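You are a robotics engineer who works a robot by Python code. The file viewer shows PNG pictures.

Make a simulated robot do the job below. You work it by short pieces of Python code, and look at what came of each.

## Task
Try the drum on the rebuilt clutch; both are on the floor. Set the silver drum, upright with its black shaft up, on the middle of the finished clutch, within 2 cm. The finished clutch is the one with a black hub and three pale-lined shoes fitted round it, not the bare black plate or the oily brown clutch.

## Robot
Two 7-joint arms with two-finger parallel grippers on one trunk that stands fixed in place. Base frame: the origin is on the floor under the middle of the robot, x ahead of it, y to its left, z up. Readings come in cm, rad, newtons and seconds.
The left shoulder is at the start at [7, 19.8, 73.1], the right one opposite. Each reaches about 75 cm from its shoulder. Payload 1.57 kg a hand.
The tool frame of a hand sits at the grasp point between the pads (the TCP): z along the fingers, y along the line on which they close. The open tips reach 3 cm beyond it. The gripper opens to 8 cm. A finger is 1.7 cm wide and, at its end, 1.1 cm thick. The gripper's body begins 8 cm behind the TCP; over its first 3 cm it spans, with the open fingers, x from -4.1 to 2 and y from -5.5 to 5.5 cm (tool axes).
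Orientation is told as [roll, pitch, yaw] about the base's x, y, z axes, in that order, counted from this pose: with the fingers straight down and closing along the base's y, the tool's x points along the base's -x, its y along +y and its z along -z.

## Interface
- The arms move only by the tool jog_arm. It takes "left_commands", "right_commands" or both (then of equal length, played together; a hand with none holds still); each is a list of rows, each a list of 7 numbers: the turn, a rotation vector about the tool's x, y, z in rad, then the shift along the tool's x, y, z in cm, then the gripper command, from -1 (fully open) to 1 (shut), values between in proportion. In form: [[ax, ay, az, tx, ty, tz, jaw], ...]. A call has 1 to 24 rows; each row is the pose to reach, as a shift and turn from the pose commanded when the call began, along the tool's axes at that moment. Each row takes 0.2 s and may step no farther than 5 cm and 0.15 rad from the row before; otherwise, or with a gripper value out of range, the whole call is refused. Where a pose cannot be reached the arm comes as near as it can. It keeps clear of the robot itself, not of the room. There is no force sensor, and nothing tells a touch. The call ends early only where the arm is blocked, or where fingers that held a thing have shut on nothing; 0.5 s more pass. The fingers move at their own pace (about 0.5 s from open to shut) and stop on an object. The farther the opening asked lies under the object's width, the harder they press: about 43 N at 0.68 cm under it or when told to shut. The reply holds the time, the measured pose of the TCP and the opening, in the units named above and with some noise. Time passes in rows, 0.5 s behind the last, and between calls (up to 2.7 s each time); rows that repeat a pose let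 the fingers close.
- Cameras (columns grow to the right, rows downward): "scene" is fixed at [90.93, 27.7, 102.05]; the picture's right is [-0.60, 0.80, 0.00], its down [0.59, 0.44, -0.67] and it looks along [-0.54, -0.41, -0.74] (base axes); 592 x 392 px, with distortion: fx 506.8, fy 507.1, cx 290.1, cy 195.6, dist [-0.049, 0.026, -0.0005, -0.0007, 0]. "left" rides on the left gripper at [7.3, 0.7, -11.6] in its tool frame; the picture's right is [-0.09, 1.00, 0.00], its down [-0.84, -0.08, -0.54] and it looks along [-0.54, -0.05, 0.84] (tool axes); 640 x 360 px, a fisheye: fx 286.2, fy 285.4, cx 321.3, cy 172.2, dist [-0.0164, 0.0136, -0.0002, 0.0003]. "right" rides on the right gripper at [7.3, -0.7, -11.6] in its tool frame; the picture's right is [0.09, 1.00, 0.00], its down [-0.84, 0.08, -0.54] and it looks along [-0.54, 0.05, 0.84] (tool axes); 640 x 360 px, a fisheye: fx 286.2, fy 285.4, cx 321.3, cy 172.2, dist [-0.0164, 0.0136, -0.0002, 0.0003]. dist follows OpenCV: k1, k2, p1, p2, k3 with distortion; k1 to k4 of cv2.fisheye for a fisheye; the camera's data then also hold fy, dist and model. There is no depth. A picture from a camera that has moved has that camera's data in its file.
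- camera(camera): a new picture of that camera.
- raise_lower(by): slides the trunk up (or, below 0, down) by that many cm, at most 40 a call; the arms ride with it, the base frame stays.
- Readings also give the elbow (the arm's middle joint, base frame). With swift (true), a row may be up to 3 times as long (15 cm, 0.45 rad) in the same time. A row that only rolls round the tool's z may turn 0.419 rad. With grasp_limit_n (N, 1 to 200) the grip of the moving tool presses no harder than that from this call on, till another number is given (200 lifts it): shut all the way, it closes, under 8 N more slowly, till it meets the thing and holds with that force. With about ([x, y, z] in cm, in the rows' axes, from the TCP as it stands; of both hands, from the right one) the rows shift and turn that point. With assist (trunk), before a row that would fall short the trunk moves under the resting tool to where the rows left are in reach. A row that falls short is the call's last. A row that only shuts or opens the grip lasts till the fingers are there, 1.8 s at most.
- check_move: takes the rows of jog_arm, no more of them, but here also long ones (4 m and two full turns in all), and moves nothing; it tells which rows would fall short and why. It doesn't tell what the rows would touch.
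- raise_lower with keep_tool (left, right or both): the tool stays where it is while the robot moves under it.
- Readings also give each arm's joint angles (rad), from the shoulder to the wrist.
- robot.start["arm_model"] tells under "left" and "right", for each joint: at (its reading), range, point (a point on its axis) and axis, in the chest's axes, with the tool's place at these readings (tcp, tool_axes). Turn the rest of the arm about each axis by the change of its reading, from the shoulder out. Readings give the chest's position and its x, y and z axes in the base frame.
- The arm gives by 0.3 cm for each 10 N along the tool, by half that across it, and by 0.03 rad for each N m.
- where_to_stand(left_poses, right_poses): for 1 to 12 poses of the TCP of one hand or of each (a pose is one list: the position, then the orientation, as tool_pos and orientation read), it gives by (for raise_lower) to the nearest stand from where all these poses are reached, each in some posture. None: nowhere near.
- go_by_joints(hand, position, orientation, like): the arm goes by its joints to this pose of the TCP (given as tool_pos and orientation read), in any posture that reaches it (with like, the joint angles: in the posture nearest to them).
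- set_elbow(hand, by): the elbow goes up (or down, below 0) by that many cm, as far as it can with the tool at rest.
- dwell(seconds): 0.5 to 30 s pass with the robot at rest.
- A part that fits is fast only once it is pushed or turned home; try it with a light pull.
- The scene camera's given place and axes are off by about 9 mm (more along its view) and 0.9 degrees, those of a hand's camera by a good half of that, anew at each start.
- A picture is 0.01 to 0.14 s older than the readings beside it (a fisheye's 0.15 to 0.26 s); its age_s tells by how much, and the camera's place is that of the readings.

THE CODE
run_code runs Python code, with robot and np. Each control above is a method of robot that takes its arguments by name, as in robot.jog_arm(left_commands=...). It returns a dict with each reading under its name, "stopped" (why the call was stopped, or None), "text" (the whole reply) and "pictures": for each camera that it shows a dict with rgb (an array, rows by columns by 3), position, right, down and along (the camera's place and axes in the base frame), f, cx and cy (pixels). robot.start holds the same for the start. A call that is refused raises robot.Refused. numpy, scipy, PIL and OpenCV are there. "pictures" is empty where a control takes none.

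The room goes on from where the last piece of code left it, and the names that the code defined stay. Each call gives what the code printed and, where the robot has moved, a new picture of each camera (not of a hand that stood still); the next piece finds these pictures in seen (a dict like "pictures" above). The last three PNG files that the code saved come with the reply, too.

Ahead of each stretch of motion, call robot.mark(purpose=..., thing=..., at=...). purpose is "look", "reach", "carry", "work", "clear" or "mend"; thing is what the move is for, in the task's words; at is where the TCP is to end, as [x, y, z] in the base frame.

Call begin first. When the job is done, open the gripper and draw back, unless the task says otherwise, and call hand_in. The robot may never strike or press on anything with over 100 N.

Request:
begin()

```text
The code runs in /workdir/runs/start0.
t: 0.0
left_tool_pos: [49.11, 30.61, 46.44]
left_orientation: [0.0, 0.004, -0.001]
left_grip_width: 8.02
left_joint angles: [0.916, 0.967, -0.911, 1.691, 1.229, -1.702, 0.579]
left_elbow: [20.61, 39.23, 64.62]
right_tool_pos: [19.7, -26.31, 29.4]
right_orientation: [0.0, 0.002, 0.001]
right_grip_width: 8.01
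right_joint angles: [-0.955, 1.401, -0.265, 2.424, 0.41, -0.995, 1.164]
right_elbow: [4.48, -44.09, 68.19]
trunk travel left (down, up): [-30.4, 63.6]
chest position: [0.11, -0.07, 72.98]
chest axes: [[1.0, -0.0002, -0.0017], [0.0002, 1.0, 0.0001], [0.0017, -0.0001, 1.0]]
at 0 s; pictures: scene, right, left
```

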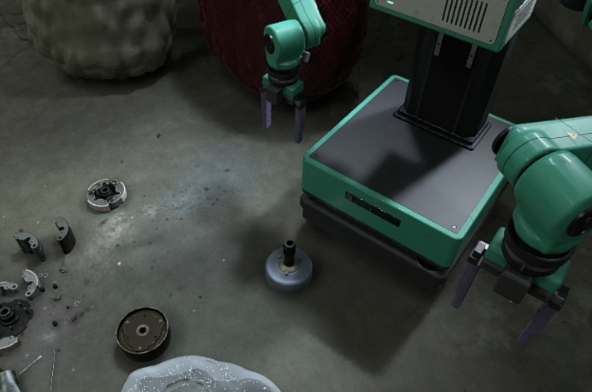

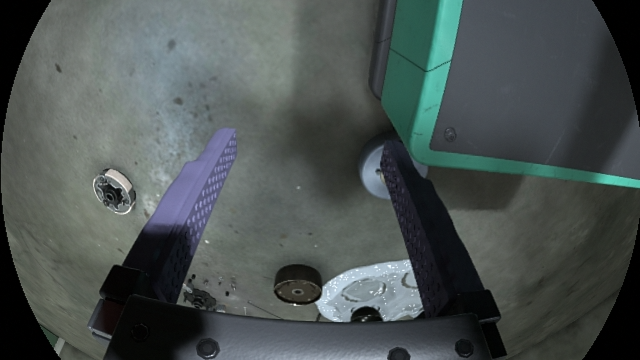

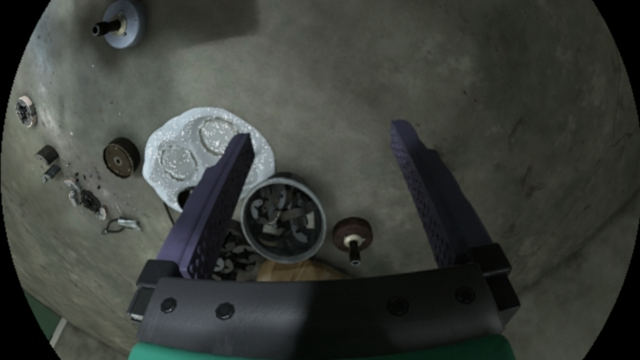

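```python
import cv2, numpy as np
from PIL import Image
S=robot.start
print(S.keys())
P=S['pictures']
for k,p in P.items():
    print(k,{a:(b if a!='rgb' else b.shape) for a,b in p.items()})
print(S['arm_model'])
def crop(p,x0,y0,x1,y1,s,name):
    im=p['rgb'][y0:y1,x0:x1]
    im=cv2.resize(im,None,fx=s,fy=s,interpolation=cv2.INTER_CUBIC)
    Image.fromarray(im).save(name)
crop(P['scene'],0,160,200,392,5,'a.png')
crop(P['scene'],240,220,340,310,10,'b.png')
crop(P['right'],70,150,160,235,10,'c.png')
```

```text
dict_keys(['stopped', 'text', 't', 'left_tool_pos', 'left_orientation', 'left_grip_width', 'left_joint angles', 'left_elbow', 'right_tool_pos', 'right_orientation', 'right_grip_width', 'right_joint angles', 'right_elbow', 'trunk travel left (down, up)', 'chest position', 'chest axes', 'pictures', 'arm_model'])
scene {'position': array([ 90.93,  27.7 , 102.05]), 'right': array([-0.6017,  0.7987,  0.    ]), 'down': array([ 0.5902,  0.4446, -0.6737]), 'along': array([-0.5381, -0.4054, -0.739 ]), 'f': 506.8, 'cx': 290.1, 'cy': 195.6, 'fy': 507.1, 'dist': array([-0.049 ,  0.026 , -0.0005, -0.0007,  0.    ]), 'model': 'radial', 'age_s': 0.101, 'rgb': (392, 592, 3)}
right {'position': array([ 12.67, -27.03,  40.9 ]), 'right': array([-9.190e-02,  9.957e-01,  4.000e-04]), 'down': array([0.8366, 0.077 , 0.5423]), 'along': array([ 0.54  ,  0.0503, -0.8401]), 'f': 286.2, 'cx': 321.3, 'cy': 172.2, 'fy': 285.4, 'dist': array([-0.0164,  0.0136, -0.0002,  0.0003]), 'model': 'fisheye', 'age_s': 0.196, 'rgb': (360, 640, 3)}
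left {'position': array([41.74, 31.35, 57.95]), 'right': array([0.0915, 0.9958, 0.001 ]), 'down': array([ 0.8379, -0.0775,  0.5403]), 'along': array([ 0.5381, -0.0485, -0.8415]), 'f': 286.2, 'cx': 321.3, 'cy': 172.2, 'fy': 285.4, 'dist': array([-0.0164,  0.0136, -0.0002,  0.0003]), 'model': 'fisheye', 'age_s': 0.185, 'rgb': (360, 640, 3)}
{'left': {'at': [0.91647, 0.96726, -0.91054, 1.69053, 1.22871, -1.70205, 0.58032], 'range': [[-1.15192, 2.96706], [-0.40143, 2.56563], [-2.56563, 2.56563], [0.03491, 2.51327], [-2.86234, 2.86234], [-2.00713, 2.00713], [-3.00197, 3.00197]], 'point': [[6.88, 13.36, 0.04], [6.88, 19.84, 0.04], [10.26, 26.01, -2.54], [20.62, 39.16, -8.32], [29.72, 36.33, -8.02], [48.94, 30.59, -5.44], [48.95, 30.59, -10.94]], 'axis': [[0.0, -1.0, 0.0001], [0.6073, 0.0001, 0.7945], [-0.451, -0.8233, 0.3447], [-0.0784, -0.3482, -0.9341], [-0.8288, 0.5434, -0.133], [-0.5482, -0.8364, -0.0012], [-0.0024, 0.0001, 1.0]], 'slides': [False, False, False, False, False, False, False], 'tcp': [48.99, 30.59, -26.44], 'tool_axes': [[-1.0, -0.0001, -0.0024], [-0.0001, 1.0, -0.0001], [0.0024, -0.0001, -1.0]]}, 'right': {'at': [-0.95504, 1.40185, -0.26494, 2.42356, 0.41085, -0.99571, 1.16379], 'range': [[-1.15192, 2.96706], [-0.40143, 2.56563], [-2.56563, 2.56563], [0.03491, 2.51327], [-2.86234, 2.86234], [-2.00713, 2.00713], [-3.00197, 3.00197]], 'point': [[6.88, -13.35, 0.04], [6.88, -19.83, 0.04], [5.85, -27.22, -0.69], [4.42, -44.34, -4.99], [7.93, -39.01, -12.08], [19.65, -26.32, -22.59], [19.67, -26.32, -28.09]], 'axis': [[0.0, -1.0, 0.0001], [-0.579, 0.0001, 0.8154], [-0.1372, -0.9858, -0.0973], [0.9273, -0.1623, 0.3373], [0.3324, 0.7713, -0.5427], [0.9188, -0.3946, 0.002], [0.0024, 0.0005, -1.0]], 'slides': [False, False, False, False, False, False, False], 'tcp':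 [19.7, -26.31, -43.59], 'tool_axes': [[-1.0, -0.0013, -0.0024], [-0.0013, 1.0, 0.0005], [0.0024, 0.0005, -1.0]]}}
at 0 s; pictures: a.png, b.png, c.png
```

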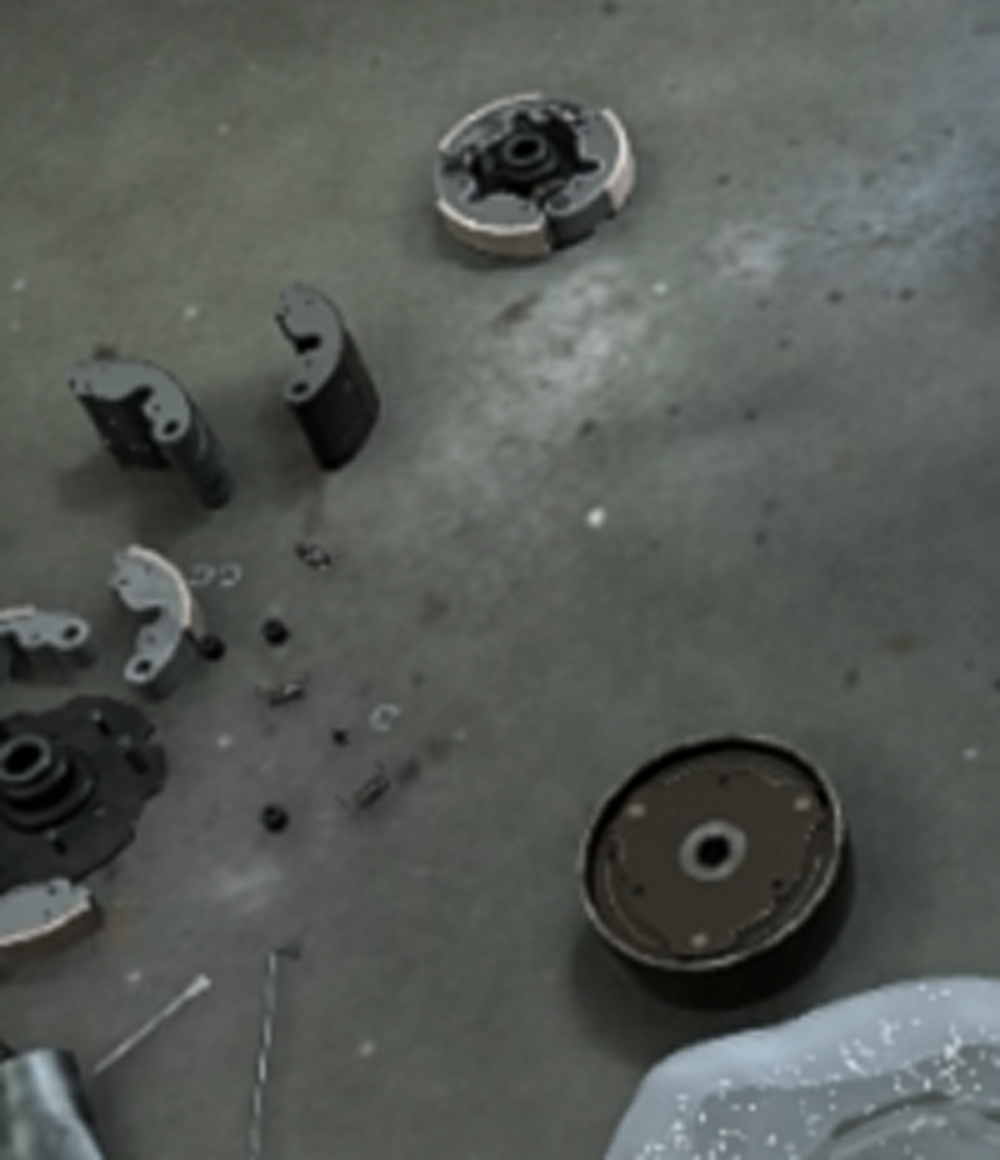

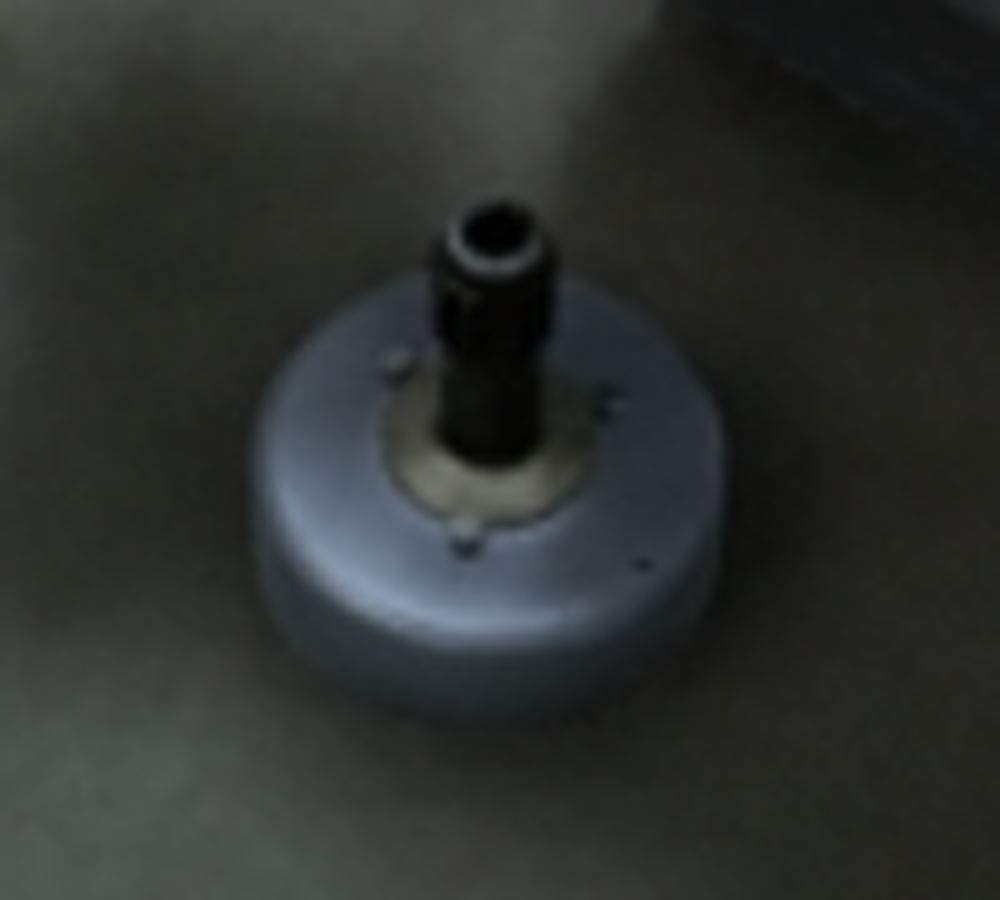

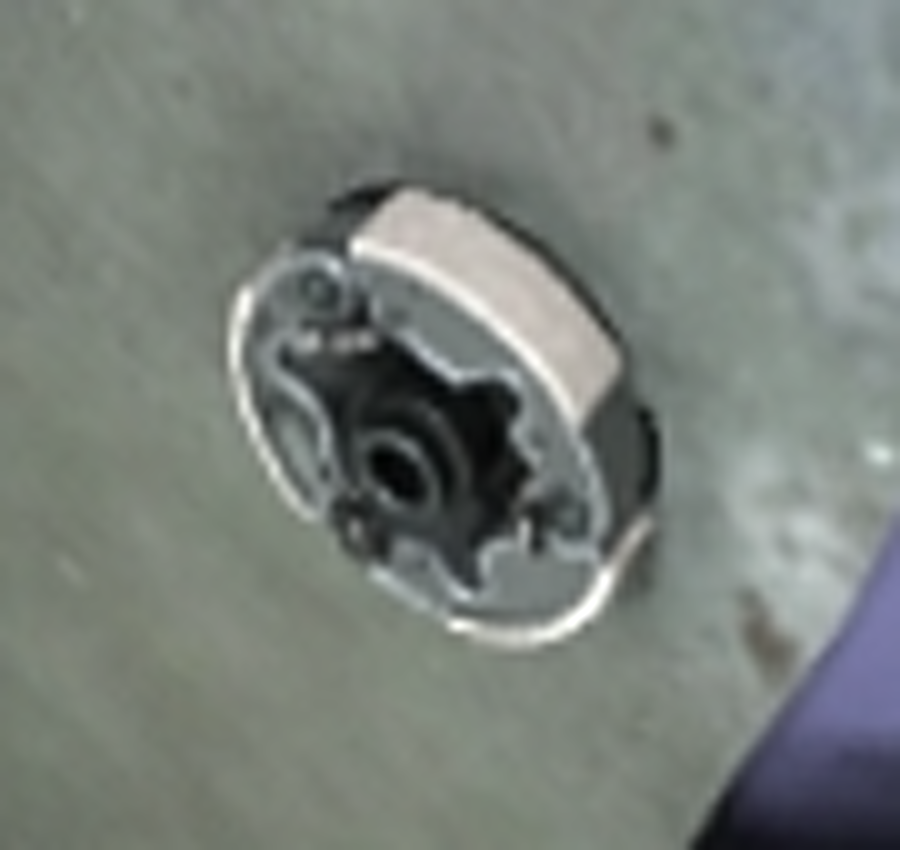

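```python
def Kof(p): return np.array([[p['f'],0,p['cx']],[0,p['fy'],p['cy']],[0,0,1.]])
def Rof(p): return np.array([p['right'],p['down'],p['along']]).T
def ray(p,u,v):
    pt=np.array([[[u,v]]],float)
    if p['model']=='fisheye': n=cv2.fisheye.undistortPoints(pt,Kof(p),np.array(p['dist'],float))[0,0]
    else: n=cv2.undistortPoints(pt,Kof(p),np.array(p['dist'],float))[0,0]
    d=Rof(p)@np.array([n[0],n[1],1]); return np.array(p['position'],float),d/np.linalg.norm(d)
def proj(p,X):
    X=np.atleast_2d(np.array(X,float)); c=(X-p['position'])@Rof(p)
    if p['model']=='fisheye': return cv2.fisheye.projectPoints(c[:,None,:],np.zeros(3),np.zeros(3),Kof(p),np.array(p['dist'],float))[0][:,0]
    return cv2.projectPoints(c,np.zeros(3),np.zeros(3),Kof(p),np.array(p['dist'],float))[0][:,0]
def onz(p,u,v,z):
    o,d=ray(p,u,v); return o+d*(z-o[2])/d[2]
def tri(obs):
    A=np.zeros((3,3));b=np.zeros(3);rs=[ray(*o) for o in obs]
    for o,d in rs:
        M=np.eye(3)-np.outer(d,d);A+=M;b+=M@o
    X=np.linalg.solve(A,b)
    return X,[np.linalg.norm(np.cross(X-o,d)) for o,d in rs]
def cp(x,y,x0,y0,s): return ((x+.5)/s-.5+x0,(y+.5)/s-.5+y0)
np.set_printoptions(precision=3,suppress=True)
print('clutch hub',tri([(P['scene'],*cp(524,149,0,160,5)),(P['right'],*cp(396,472,70,150,10))]))
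print('brown',tri([(P['scene'],*cp(713,850,0,160,5)),(P['right'],297,291.5),(P['left'],117.5,160.5)]))
print('drum top',tri([(P['scene'],*cp(496,232,240,220,10)),(P['left'],97,30)]))
crop(P['left'],80,0,160,60,12,'a.png')
crop(P['left'],0,80,60,140,12,'b.png')
crop(P['right'],340,120,450,215,9,'c.png')
```

```text
clutch hub (array([ 46.994, -68.195,   3.133]), [np.float64(0.328241940925763), np.float64(0.3282419409257547)])
brown (array([ 68.903, -27.392,   3.515]), [np.float64(0.7927158936871755), np.float64(0.7700189768559516), np.float64(1.344592906357131)])
drum top (array([ 34.469, -15.055,   7.554]), [np.float64(0.3928641278725737), np.float64(0.39286412787258207)])
at 0 s; pictures: a.png, b.png, c.png
```

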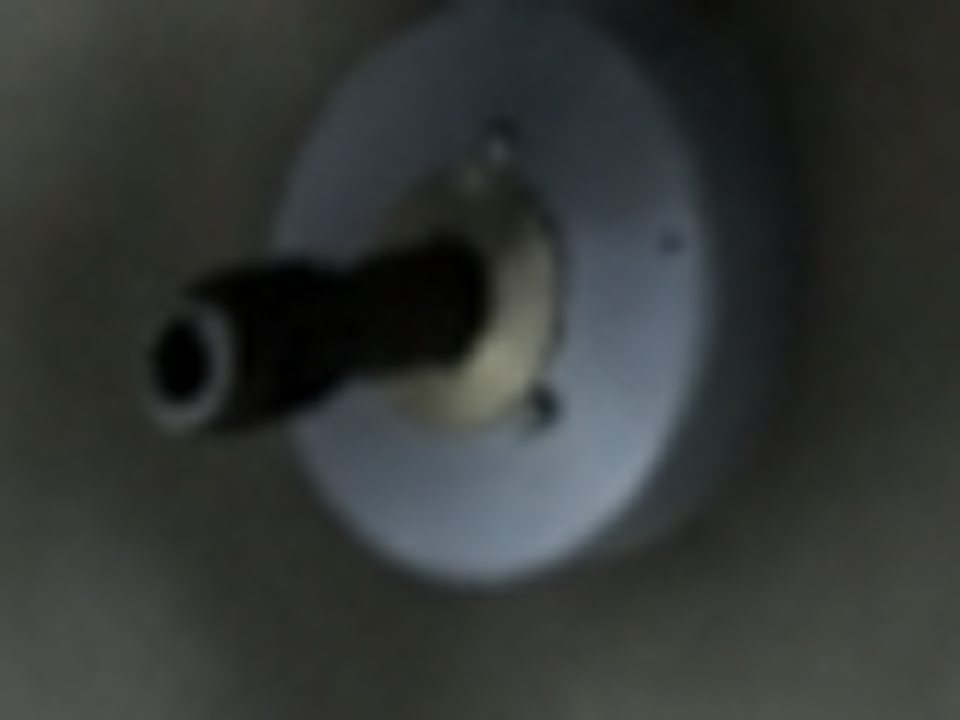

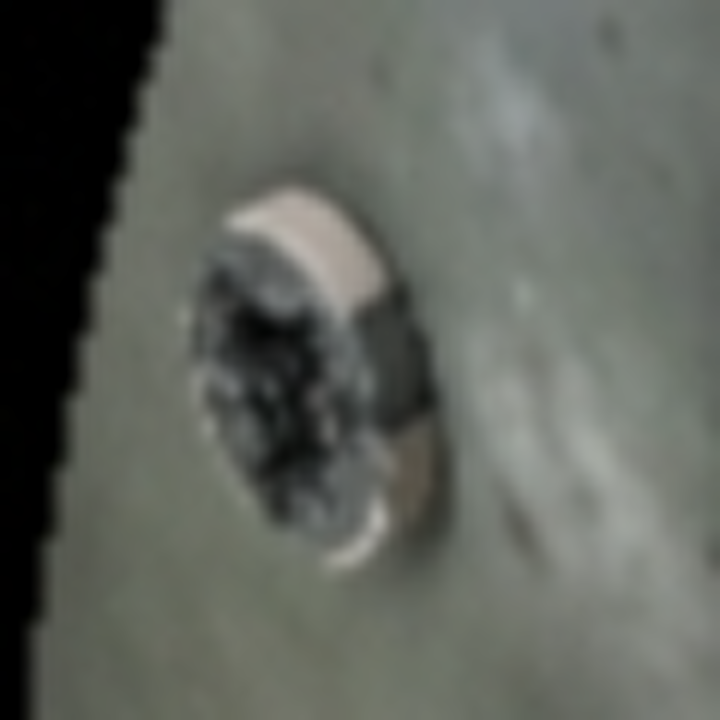

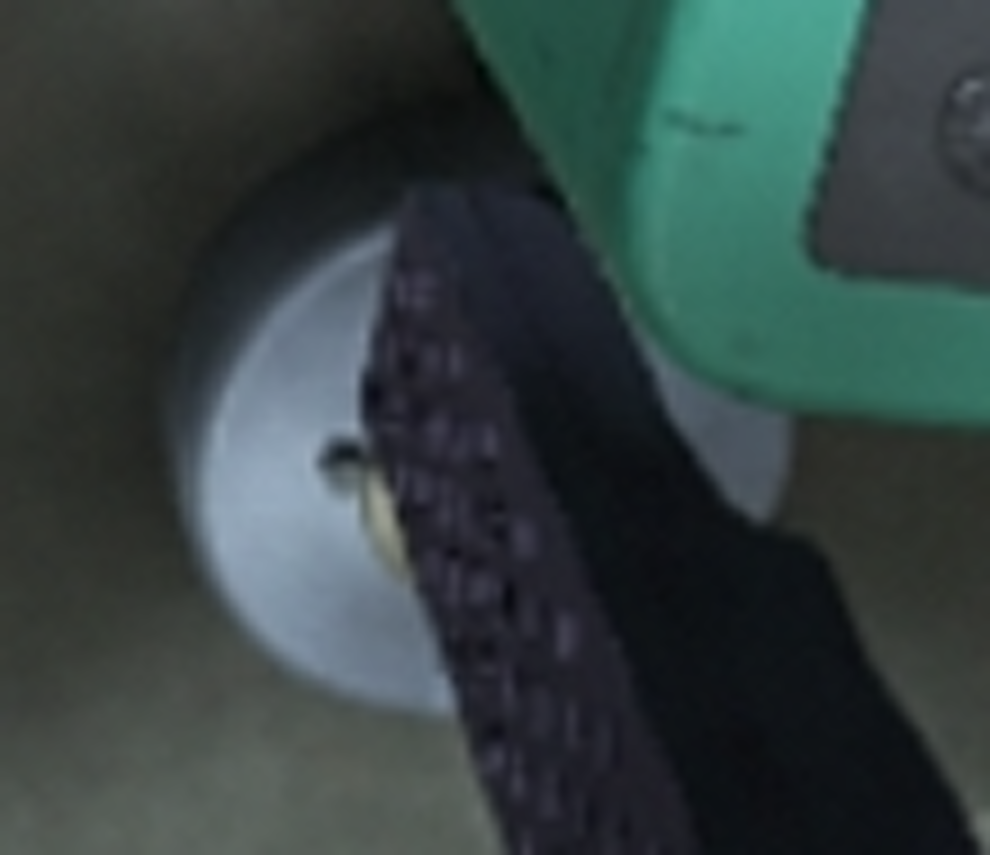

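```python
sc=P['scene'];L=P['left'];Rr=P['right']
print('drum top',tri([(sc,*cp(496,232,240,220,10)),(L,*cp(184,360,80,0,12))]))
print('dot',tri([(sc,*cp(642,565,240,220,10)),(L,*cp(671,241,80,0,12))]))
print('rivet',tri([(sc,*cp(467,532,240,220,10)),(L,*cp(530,412,80,0,12))]))
print('rivet2',tri([(sc,*cp(609,398,240,220,10)),(L,*cp(492,148,80,0,12))]))
print('rivet3',tri([(sc,*cp(399,360,240,220,10)),(Rr,*cp(347,475,340,120,9))]))
print('white spot',tri([(sc,*cp(596,517,0,160,5)),(Rr,207,241.5)]))
for z in (2,3,4):
    a=onz(sc,*cp(252,465,240,220,10),z);b=onz(sc,*cp(728,465,240,220,10),z);print(z,a,b,np.linalg.norm(a-b),(a+b)/2)
# clutch rim
def circ(pts):
    pts=np.array(pts)[:,:2];A=np.c_[2*pts,np.ones(len(pts))];s=np.linalg.lstsq(A,(pts**2).sum(1),rcond=None)[0]
    r=np.sqrt(s[2]+s[0]**2+s[1]**2);return s[:2],r,np.std(np.linalg.norm(pts-s[:2],axis=1))
rim=[(355,242),(440,275),(520,345),(580,420),(612,575),(570,630),(520,645),(450,630),(300,510),(255,440),(230,350),(245,290)]
for z in (2,2.5,3): print(z,circ([onz(Rr,*cp(x,y,70,150,10),z) for x,y in rim]))
print('base corner',tri([(sc,304,157),(Rr,418,160)]), onz(sc,462,239,17),onz(sc,302,215,2),onz(sc,440,288,2))
for yaw in (0,-0.5,-1.0):
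    print(yaw,robot.where_to_stand(right_poses=[[35,-14,8,0,0,yaw],[35,-14,18,0,0,yaw],[47,-68,18,0,0,yaw],[47,-68,8,0,0,yaw]]))
```

```text
drum top (array([ 34.357, -15.18 ,   7.755]), [np.float64(0.13814034272904369), np.float64(0.1381403427290393)])
dot (array([ 34.755, -10.429,  -1.474]), [np.float64(0.22441627346678936), np.float64(0.22441627346679024)])
rivet (array([ 37.104, -13.949,  -0.434]), [np.float64(0.23598082270400086), np.float64(0.23598082270399015)])
rivet2 (array([ 31.657, -13.729,  -0.751]), [np.float64(0.1658926392982936), np.float64(0.1658926392982851)])
rivet3 (array([ 36.013, -16.292,   3.751]), [np.float64(0.4350895099687433), np.float64(0.43508950996874407)])
white spot (array([ 59.592, -48.208,   0.016]), [np.float64(0.056239911836988725), np.float64(0.05623991183698526)])
2 [ 39.76  -18.383   2.   ] [32.964 -9.358  2.   ] 11.297798518854362 [ 36.362 -13.87    2.   ]
3 [ 40.271 -17.922   3.   ] [33.543 -8.987  3.   ] 11.184876994428036 [ 36.907 -13.455   3.   ]
4 [ 40.783 -17.461   4.   ] [34.122 -8.617  4.   ] 11.071955470001706 [ 37.453 -13.039   4.   ]
2 (array([ 47.487, -68.95 ]), np.float64(5.404839225083324), np.float64(0.0526624322208113))
2.5 (array([ 47.039, -68.411]), np.float64(5.335368283886965), np.float64(0.051985537205118566))
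3 (array([ 46.592, -67.873]), np.float64(5.265897342690423), np.float64(0.05130864218942854))
base corner (array([ 22.312, -19.493,  23.685]), [np.float64(0.46944138966302257), np.float64(0.4694413896630263)]) [17.021 17.627 17.   ] [ 21.64  -20.656   2.   ] [20.293 17.716  2.   ]
0 {'stopped': None, 'text': 'by: None', 'by': None, 'pictures': {}}
-0.5 {'stopped': None, 'text': 'by: None', 'by': None, 'pictures': {}}
-1.0 {'stopped': None, 'text': 'by: None', 'by': None, 'pictures': {}}
at 0 s; pictures: scene
```

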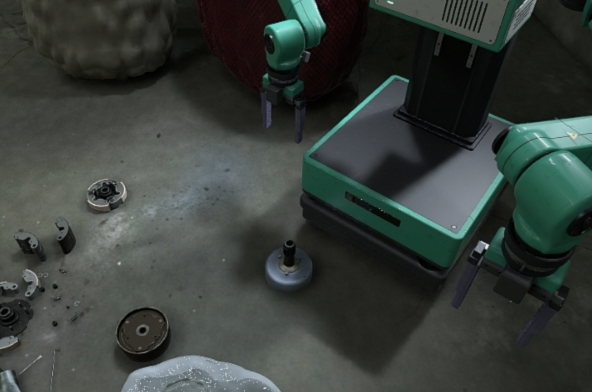

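```python
from scipy.spatial.transform import Rotation as Rot, Slerp
from scipy.optimize import least_squares
R0=np.diag([-1.,1,-1])
def Rt(o): return Rot.from_euler('xyz',o).as_matrix()@R0
def ori(R): return Rot.from_matrix(R@R0).as_euler('xyz')
M=S['arm_model']['right']
def fk(q,dz=0):
    T=np.eye(4);pts=[]
    for i in range(7):
        a=np.array(M['axis'][i]);a/=np.linalg.norm(a);p=np.array(M['point'][i])
        pts.append((T@np.r_[p,1])[:3])
        R=Rot.from_rotvec(a*(q[i]-M['at'][i])).as_matrix()
        A=np.eye(4);A[:3,:3]=R;A[:3,3]=p-R@p;T=T@A
    c=np.array([0,0,73.0+dz])
    return (T@np.r_[M['tcp'],1])[:3]+c,T[:3,:3]@np.array(M['tool_axes']).T,np.array(pts)+c
lo,hi=np.array(M['range']).T
def ik(p,R,q0,dz):
    def f(q):
        a,B,_=fk(q,dz);return np.r_[a-p,30*Rot.from_matrix(B@R.T).as_rotvec(),0.3*(q-q0)]
    s=least_squares(f,np.clip(q0,lo+1e-3,hi-1e-3),bounds=(lo,hi));return s.x,np.linalg.norm(s.fun[:6])
for th in (35,40,45,50):
  for y0 in (-90,-70,60,75,90):
    t=-np.radians(th)
    r=robot.where_to_stand(right_poses=[[37,-13.5,9,0,t,np.radians(y0)],[37,-13.5,18,0,t,np.radians(y0)],[47,-68.3,18,0,t,-0.87],[47,-68.3,9,0,t,-0.87]])
    print(th,y0,r['by'])
for th in (40,45,50):
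  for y1 in (-80,-70,-50,-30,-20,-10):
    t=-np.radians(th)
    print('place',th,y1,robot.where_to_stand(right_poses=[[47,-68.3,9,0,t,np.radians(y1)]])['by'])
print(Rt([0,-0.785,0]))
print('stacks',onz(sc,*cp(340,440,0,160,5),0),onz(sc,*cp(180,470,0,160,5),0))
print('sack',onz(sc,300,105,0),onz(sc,120,80,0))
```

```text
35 -90 None
35 -70 None
35 60 None
35 75 None
35 90 None
40 -90 None
40 -70 None
40 60 None
40 75 None
40 90 None
45 -90 None
45 -70 None
45 60 -30.0
45 75 -30.0
45 90 -30.0
50 -90 None
50 -70 None
50 60 -30.0
50 75 -30.0
50 90 -30.0
place 40 -80 None
place 40 -70 None
place 40 -50 None
place 40 -30 None
place 40 -20 None
place 40 -10 None
place 45 -80 None
place 45 -70 None
place 45 -50 -30.0
place 45 -30 None
place 45 -20 None
place 45 -10 None
place 50 -80 None
place 50 -70 None
place 50 -50 -30.0
place 50 -30 None
place 50 -20 None
place 50 -10 None
[[-0.707  0.     0.707]
 [ 0.     1.     0.   ]
 [-0.707  0.    -0.707]]
stacks [ 64.349 -62.258   0.   ] [ 70.389 -67.136   0.   ]
sack [-17.224 -49.735   0.   ] [   8.817 -108.01     0.   ]
at 0 s; pictures: scene
```

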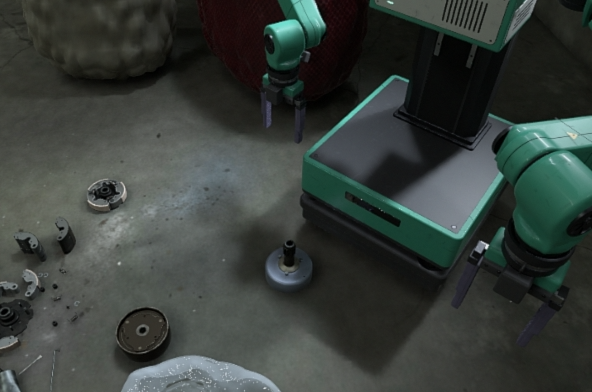

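```python
q0=np.array(M['at'])
a,B,pts=fk(q0);print(np.linalg.norm(pts[3]-pts[1]),np.linalg.norm(pts[5]-pts[3]),np.linalg.norm(a-pts[5]))
def RR(th,yaw): return Rt([0,-np.radians(th),np.radians(yaw)])
for th in (45,50,55,60):
    out=[]
    for e in (0,0.5,1,1.5,2,3):
        out.append([robot.where_to_stand(right_poses=[[47+e*.636,-68.3-e*.771,z,0,-np.radians(th),-0.88]])['by'] for z in (8,9)])
    print(th,out)
def sim(th,y0,verbose=True):
    q=q0.copy();R1=RR(th,y0);pa=np.array([19.7,-26.3,29.4]);G=np.array([37,-13.5,9.]);pre=G-R1[:,2]*10+[0,0,4]
    sl=Slerp([0,1],Rot.from_matrix([R0,R1]))
    seq=[(pa+(pre-pa)*s,sl(s).as_matrix(),0) for s in np.linspace(0,1,9)]
    seq+=[(pre,R1,-30*s) for s in np.linspace(0,1,5)]
    seq+=[(pre+(G-pre)*s,R1,-30) for s in np.linspace(0,1,3)]
    seq+=[(G+[0,0,6]+(np.array([47,-68.3,9])-G)*s,RR(th,y0+(-50-y0)*s),-30) for s in np.linspace(0,1,11)]
    seq+=[(np.array([47,-68.3,9]),RR(th,-50),-30)]
    for p,R,dz in seq:
        q,e=ik(p,R,q,dz);pts=fk(q,dz)[2]
        print(np.round(p,1),dz,np.round(q,2),round(e,2),'el',np.round(pts[3]),'wr',np.round(pts[5]))
sim(50,60)
```

```text
25.141451827609323 29.43523908515099 21.000061904670662
45 [[-30.0, -30.0], [None, None], [None, None], [None, None], [None, None], [None, None]]
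50 [[-30.0, -30.0], [-30.0, -30.0], [None, -30.0], [None, None], [None, None], [None, None]]
55 [[-30.0, -30.0], [-30.0, -30.0], [-30.0, -30.0], [None, -30.0], [None, None], [None, None]]
60 [[-30.0, -30.0], [-30.0, -30.0], [-30.0, -30.0], [None, -30.0], [None, None], [None, None]]
[ 19.7 -26.3  29.4] 0 [-0.94  1.4  -0.27  2.42  0.42 -1.    1.16] 0.0 el [  4. -44.  68.] wr [ 20. -26.  50.]
[ 21.4 -25.5  28.2] 0 [-0.88  1.34 -0.35  2.35  0.32 -0.88  1.03] 0.0 el [  3. -44.  67.] wr [ 19. -27.  49.]
[ 23.1 -24.8  26.9] 0 [-0.82  1.28 -0.41  2.27  0.25 -0.74  0.9 ] 0.0 el [  3. -43.  66.] wr [ 19. -28.  47.]
[ 24.8 -24.   25.7] 0 [-0.75  1.23 -0.48  2.17  0.22 -0.58  0.76] 0.0 el [  2. -43.  64.] wr [ 19. -29.  45.]
[ 26.4 -23.2  24.4] 0 [-0.64  1.19 -0.56  2.06  0.23 -0.42  0.6 ] 0.0 el [  2. -42.  63.] wr [ 20. -30.  43.]
[ 28.1 -22.4  23.2] 0 [-0.49  1.16 -0.7   1.94  0.29 -0.25  0.44] 0.0 el [  3. -42.  62.] wr [ 21. -31.  41.]
[ 29.8 -21.7  21.9] 0 [-0.25  1.15 -0.94  1.8   0.34 -0.06  0.32] 0.01 el [  5. -42.  61.] wr [ 22. -32.  38.]
[ 31.5 -20.9  20.7] 0 [-0.    1.1  -1.21  1.59  0.26  0.18  0.34] 0.01 el [  8. -41.  59.] wr [ 23. -33.  36.]
[ 33.2 -20.1  19.4] 0 [ 0.15  0.99 -1.35  1.35  0.18  0.41  0.35] 0.01 el [ 10. -39.  57.] wr [ 25. -34.  33.]
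[ 33.2 -20.1  19.4] -0.0 [ 0.15  0.99 -1.35  1.34  0.18  0.41  0.35] 0.0 el [ 10. -39.  57.] wr [ 25. -34.  33.]
[ 33.2 -20.1  19.4] -7.5 [ 0.1   1.26 -1.27  1.74  0.18  0.28  0.4 ] 0.0 el [  9. -43.  56.] wr [ 25. -34.  33.]
[ 33.2 -20.1  19.4] -15.0 [ 0.11  1.53 -1.23  2.06  0.25  0.21  0.42] 0.01 el [  8. -45.  54.] wr [ 25. -34.  33.]
[ 33.2 -20.1  19.4] -22.5 [ 0.16  1.8  -1.19  2.3   0.27  0.22  0.53] 0.0 el [  7. -45.  54.] wr [ 25. -34.  33.]
[ 33.2 -20.1  19.4] -30.0 [ 0.21  2.1  -1.1   2.47  0.29  0.32  0.68] 0.0 el [  6. -43.  53.] wr [ 25. -34.  33.]
[ 33.2 -20.1  19.4] -30 [ 0.21  2.1  -1.1   2.47  0.29  0.32  0.68] 0.0 el [  6. -43.  53.] wr [ 25. -34.  33.]
[ 35.1 -16.8  14.2] -30 [-0.08  1.78 -0.85  2.35  0.2   0.12  0.7 ] 0.01 el [  9. -45.  46.] wr [ 27. -31.  28.]
[ 37.  -13.5   9. ] -30 [ 0.5   1.41 -1.39  2.   -0.74  0.19  1.54] 0.05 el [ 11. -44.  37.] wr [ 29. -27.  22.]
[ 37.  -13.5  15. ] -30 [ 0.61  1.54 -1.32  2.12 -0.98  0.3   1.91] 0.01 el [  9. -45.  41.] wr [ 29. -27.  28.]
[ 38. -19.  15.] -30 [ 0.79  1.69 -1.59  2.18 -0.61  0.16  1.6 ] 0.03 el [  7. -45.  43.] wr [ 27. -31.  29.]
[ 39.  -24.5  15. ] -30 [ 1.1   1.79 -1.92  2.18 -0.43  0.09  1.47] 0.02 el [  4. -45.  44.] wr [ 26. -34.  29.]
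[ 40.  -29.9  15. ] -30 [ 1.25  1.87 -2.05  2.14 -0.36  0.05  1.48] 0.01 el [  2. -44.  43.] wr [ 26. -37.  29.]
[ 41.  -35.4  15. ] -30 [ 1.31  1.9  -2.1   2.08 -0.31 -0.01  1.53] 0.0 el [  1. -44.  43.] wr [ 26. -40.  29.]
[ 42.  -40.9  15. ] -30 [ 1.34  1.9  -2.1   2.01 -0.25 -0.08  1.59] 0.0 el [  1. -44.  43.] wr [ 26. -42.  28.]
[ 43.  -46.4  15. ] -30 [ 1.33  1.87 -2.07  1.92 -0.15 -0.16  1.65] 0.0 el [  2. -44.  43.] wr [ 27. -45.  28.]
[ 44.  -51.9  15. ] -30 [ 1.31  1.81 -2.03  1.81 -0.02 -0.25  1.68] 0.0 el [  3. -45.  43.] wr [ 29. -47.  28.]
[ 45.  -57.3  15. ] -30 [ 1.3   1.72 -1.99  1.67  0.14 -0.34  1.68] 0.0 el [  5. -45.  42.] wr [ 31. -50.  28.]
[ 46.  -62.8  15. ] -30 [ 1.31  1.6  -1.98  1.49  0.33 -0.42  1.66] 0.0 el [  8. -45.  42.] wr [ 33. -53.  28.]
[ 47.  -68.3  15. ] -30 [ 1.32  1.43 -1.99  1.22  0.55 -0.47  1.62] 0.0 el [ 12. -44.  40.] wr [ 37. -56.  28.]
[ 47.  -68.3   9. ] -30 [ 1.06  1.28 -1.93  0.97  0.35 -0.31  1.94] 0.01 el [ 15. -43.  37.] wr [ 37. -56.  23.]
at 0 s; pictures: scene
```

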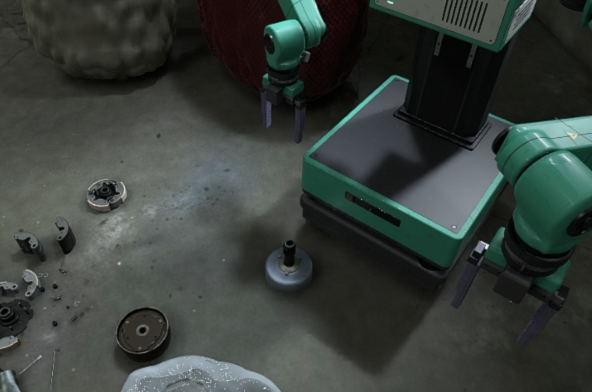

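```python
cmd={'p':np.array(S['right_tool_pos'],float),'R':Rt(S['right_orientation'])}
def rows_of(poses,jaw):
    jaws=jaw if hasattr(jaw,'__len__') else [jaw]*len(poses)
    return [[*map(float,Rot.from_matrix(cmd['R'].T@R).as_rotvec()),*map(float,cmd['R'].T@(p-cmd['p'])),float(j)] for (p,R),j in zip(poses,jaws)]
def play(poses,jaw,**k):
    r=robot.jog_arm(right_commands=rows_of(poses,jaw),**k)
    if r['stopped'] is None: cmd['p'],cmd['R']=np.array(poses[-1][0],float),poses[-1][1]
    else: cmd['p'],cmd['R']=np.array(r['right_tool_pos'],float),Rt(r['right_orientation'])
    print(r['text']);return r
def ss(s): return s*s*(3-2*s)
def bez(c,s):
    c=[np.array(x,float) for x in c]
    while len(c)>1: c=[a*(1-s)+b*s for a,b in zip(c[:-1],c[1:])]
    return c[0]
def path(ctrl,R1,n):
    sl=Slerp([0,1],Rot.from_matrix([cmd['R'],R1]))
    return [(bez([cmd['p']]+ctrl,ss(i/n)),sl(ss(i/n)).as_matrix()) for i in range(1,n+1)]
R1=RR(45,70);pre=np.array([34.1,-21.8,17.])
ps=path([[32,-27,29],pre],R1,17)
c=robot.check_move(right_commands=rows_of(ps,-1));print(c['text'])
print({k:v for k,v in c.items() if k not in('text','pictures')})
```

```text
every row is in reach
{'stopped': None, 'every row is in reach': ''}
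at 0 s; pictures: scene
```

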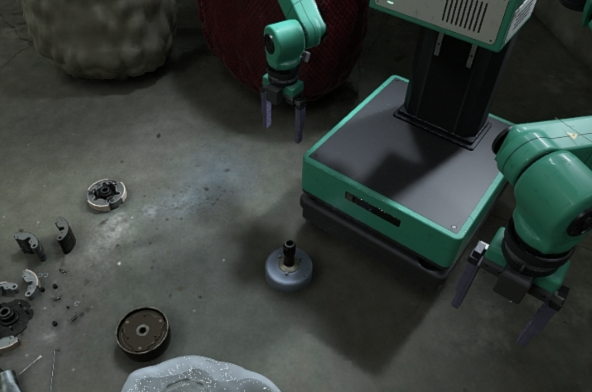

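```python
# still pictures first, to keep a clean view of the start
sc0=dict(sc);sc0['rgb']=np.mean([robot.camera(camera='scene')['pictures']['scene']['rgb'] for _ in range(3)]+[sc['rgb']],0).astype(np.uint8)
robot.mark(purpose='reach',thing='silver drum',at=pre.tolist())
r=play(ps,-1)
```

```text
t: 4.0
left_tool_pos: [49.23, 30.57, 46.45]
left_orientation: [0.0, 0.004, -0.001]
left_grip_width: 8.02
left_joint angles: [0.918, 0.965, -0.911, 1.688, 1.229, -1.703, 0.579]
left_elbow: [21.0, 38.94, 64.76]
right_tool_pos: [34.32, -21.83, 16.97]
right_orientation: [-0.001, -0.79, 1.219]
right_grip_width: 8.01
right_joint angles: [0.047, 0.81, -0.705, 1.292, 1.904, -0.696, -1.721]
right_elbow: [9.96, -36.58, 54.58]
right joints allow a turn about the tool's z of: [5.061, -1.222]
trunk travel left (down, up): [-30.4, 63.6]
chest position: [0.14, -0.07, 72.98]
chest axes: [[1.0, 0.0, -0.0021], [0.0, 1.0, 0.0], [0.0021, 0.0, 1.0]]
at 4 s; pictures: scene, right
```

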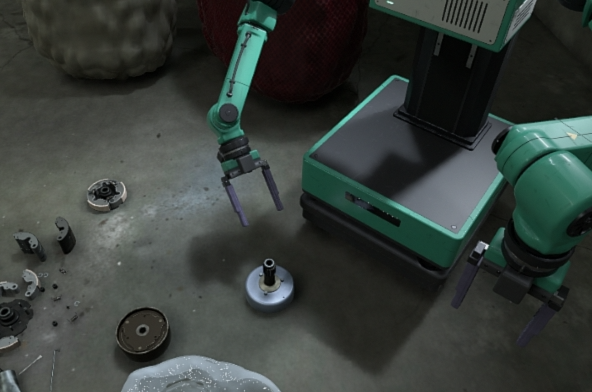

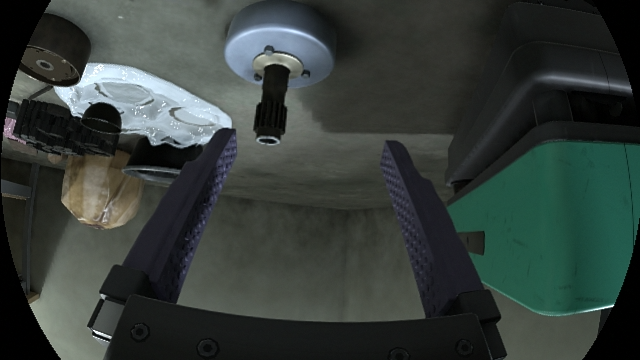

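```python
A1={k:v for k,v in seen.items()}
s2=robot.camera(camera='scene')['pictures']['scene'];r2=robot.camera(camera='right')['pictures']['right']
print({a:b for a,b in r2.items() if a!='rgb'})
def cr(p,x0,y0,x1,y1,s,g=1.0):
    im=cv2.resize(p['rgb'][y0:y1,x0:x1],None,fx=s,fy=s,interpolation=cv2.INTER_CUBIC)
    return (255*(im/255.)**g).astype(np.uint8)
Image.fromarray(np.hstack([cr(A1['scene'],230,245,310,325,8,.7),cr(s2,230,245,310,325,8,.7)])).save('a.png')
Image.fromarray(cr(r2,200,0,360,160,6,.6)).save('b.png')
d=np.abs(s2['rgb'].astype(int)-sc0['rgb']).sum(2);Image.fromarray(cv2.resize(np.clip(d*2,0,255).astype(np.uint8),None,fx=2,fy=2)).save('c.png')
```

```text
{'position': array([ 30.31, -34.58,  20.05]), 'right': array([-0.957,  0.282, -0.065]), 'down': array([-0.002,  0.218,  0.976]), 'along': array([ 0.29 ,  0.934, -0.208]), 'f': 286.2, 'cx': 321.3, 'cy': 172.2, 'fy': 285.4, 'dist': array([-0.016,  0.014, -0.   ,  0.   ]), 'model': 'fisheye', 'age_s': 0.212}
at 4 s; pictures: a.png, b.png, c.png
```

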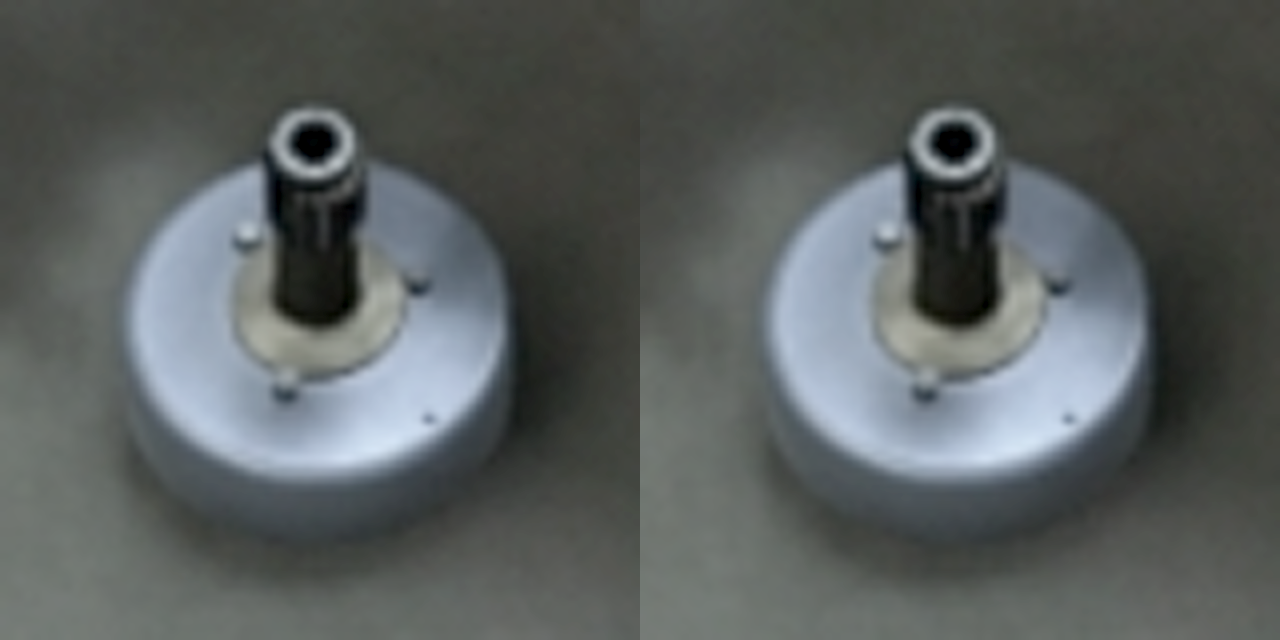

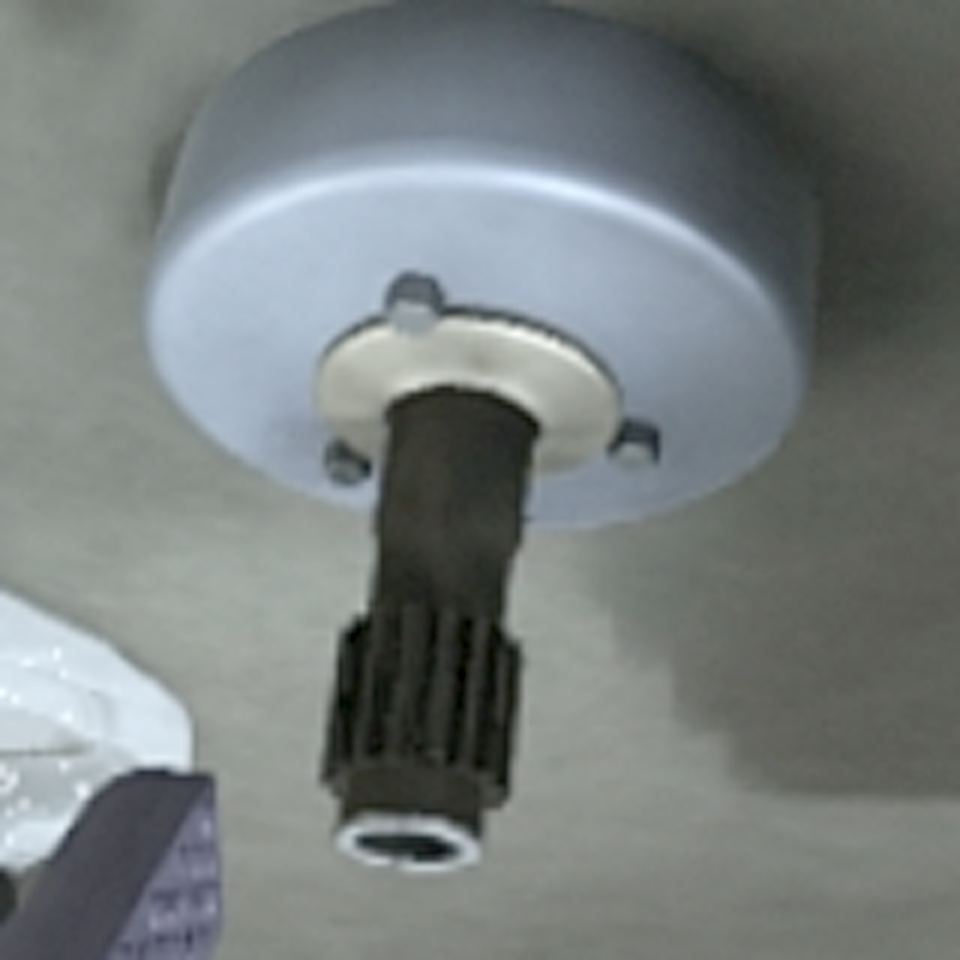

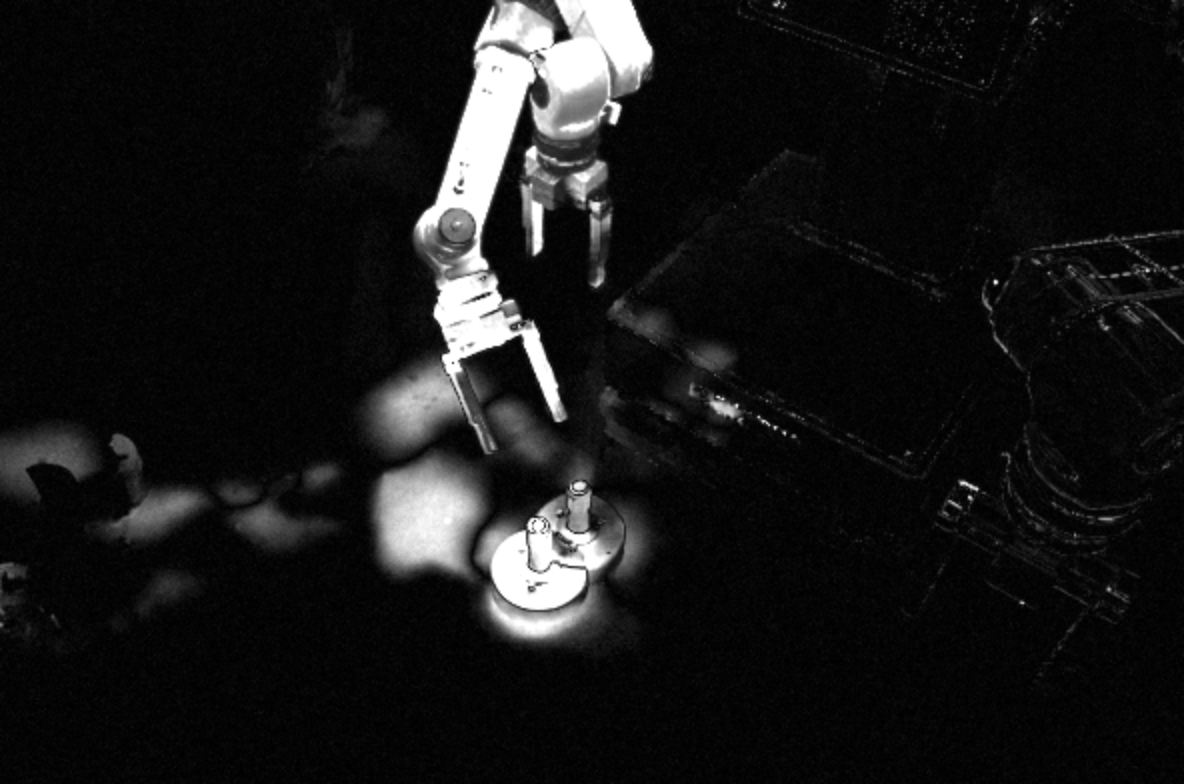

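```python
f1=lambda x,y:(s2,*cp(x,y,230,245,8)); f2=lambda x,y:(r2,*cp(x,y,200,0,6))
top=tri([f1(313,141),f2(407,843)]);print('top',top)
rv=[tri([f1(246,231),f2(412,315)]),tri([f1(286,383),f2(343,470)]),tri([f1(418,276),f2(634,453)])]
for x in rv: print(x)
print(np.mean([x[0] for x in rv],0))
def zat(obs,c,off):
    o,d=ray(*obs);h=np.linalg.norm(np.array(c[:2])-o[:2])-off;return o[2]+d[2]*h/np.linalg.norm(d[:2])
c=top[0]
print('gear top',zat(f2(415,765),c,1.35),'gear bottom',zat(f2(436,605),c,1.35),'shaft base',zat(f2(462,388),c,1.2),'bottom',zat(f2(470,-3),c,5.6),'edge',zat(f2(475,170),c,5.4))
D=np.linalg.norm(c-[0,0,2]-r2['position']);print('gear dia',D*np.arccos(ray(*f2(328,720))[1]@ray(*f2(515,735))[1]))
print('left floor px',proj(L,[[49,30.6,0],[42,30,0],[49,24,0],[49,37,0]]))
```

```text
top (array([ 42.935, -13.337,  12.117]), [np.float64(0.7684668973235721), np.float64(0.7684668973235719)])
(array([ 42.577, -16.307,   4.56 ]), [np.float64(0.8007621144963476), np.float64(0.8007621144963608)])
(array([ 45.864, -12.26 ,   4.573]), [np.float64(0.7409711098119965), np.float64(0.7409711098119918)])
(array([ 40.679, -11.575,   4.501]), [np.float64(0.8340080593628263), np.float64(0.8340080593628346)])
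[ 43.04  -13.381   4.545]
gear top 11.513880735385744 gear bottom 8.934449019506545 shaft base 4.9354682154644145 bottom 0.47908148819479024 edge 3.842240451105269
gear dia 2.9025770978768684
left floor px [[320.59   45.4  ]
 [314.146  11.834]
 [287.632  48.875]
 [352.74   43.094]]
at 4 s; pictures: none, as the robot has not moved
```

```python
robot.mark(purpose='reach',thing='silver drum',at=pre.tolist())
r=robot.raise_lower(by=-30,keep_tool='right');print(r['text'])
```

```text
t: 8.8
left_tool_pos: [49.15, 30.54, 16.48]
left_orientation: [0.0, 0.002, -0.001]
left_grip_width: 8.02
left_joint angles: [0.916, 0.965, -0.908, 1.691, 1.227, -1.703, 0.579]
left_elbow: [20.77, 38.93, 34.87]
right_tool_pos: [34.35, -21.79, 17.01]
right_orientation: [-0.002, -0.788, 1.219]
right_grip_width: 8.01
right_joint angles: [0.178, 1.941, -0.621, 2.347, 2.489, -0.506, -1.314]
right_elbow: [7.96, -44.0, 50.68]
trunk travel left (down, up): [-0.4, 93.6]
chest position: [0.18, 0.04, 43.16]
chest axes: [[1.0, 0.0, -0.002], [0.0, 1.0, 0.0002], [0.002, -0.0002, 1.0]]
at 9 s; pictures: scene, left
```

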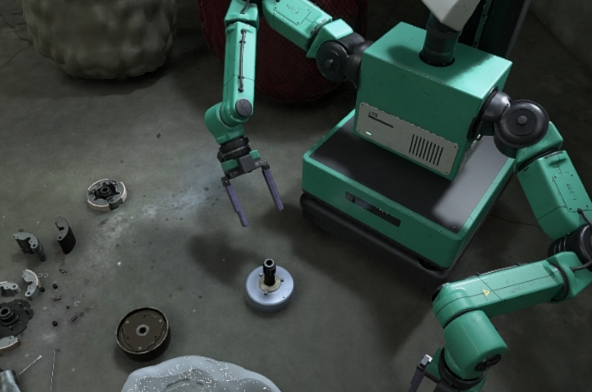

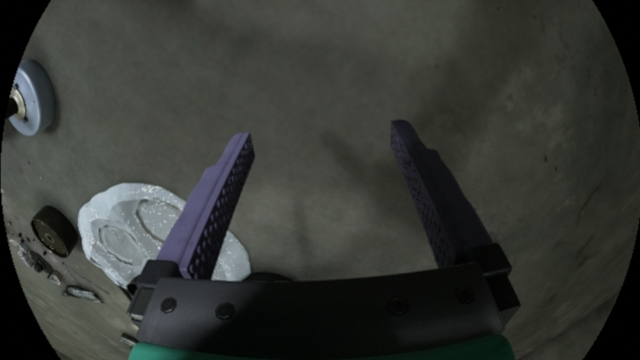

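```python
L2=seen['left'];s3=seen['scene'];r3=robot.camera(camera='right')['pictures']['right']
Image.fromarray(np.hstack([cr(r3,205,115,285,175,8,.6),cr(r3,360,115,440,175,8,.6)])).save('a.png')
Image.fromarray(cr(s3,210,150,300,240,10,.6)).save('b.png')
Image.fromarray(np.vstack([np.hstack([cr(r3,10,30,90,90,7,.6),cr(Rr,260,255,340,315,7,.6)]),np.hstack([cr(L,80,130,160,190,7,.6),cr(L2,10,200,90,260,7,.6)])])).save('c.png')
G=np.array([43.4,-13.8,10.]);C=np.array([47,-68.3,10.])
for y0 in (70,55,45):
    seq=path([G],RR(45,y0),4)+[(G+[0,0,7]+(C-G)*s,RR(45,y0+(-50-y0)*s)) for s in np.linspace(0,1,14)]+[(C,RR(45,-50)),(C+[1,-1,0],RR(45,-50)),(C+[2,-2,0],RR(45,-50))]
    print(y0,robot.check_move(right_commands=rows_of(seq,-1))['text'])
```

```text
70 every row is in reach
55 every row is in reach
45 every row is in reach
at 9 s; pictures: scene, a.png, b.png, c.png
```

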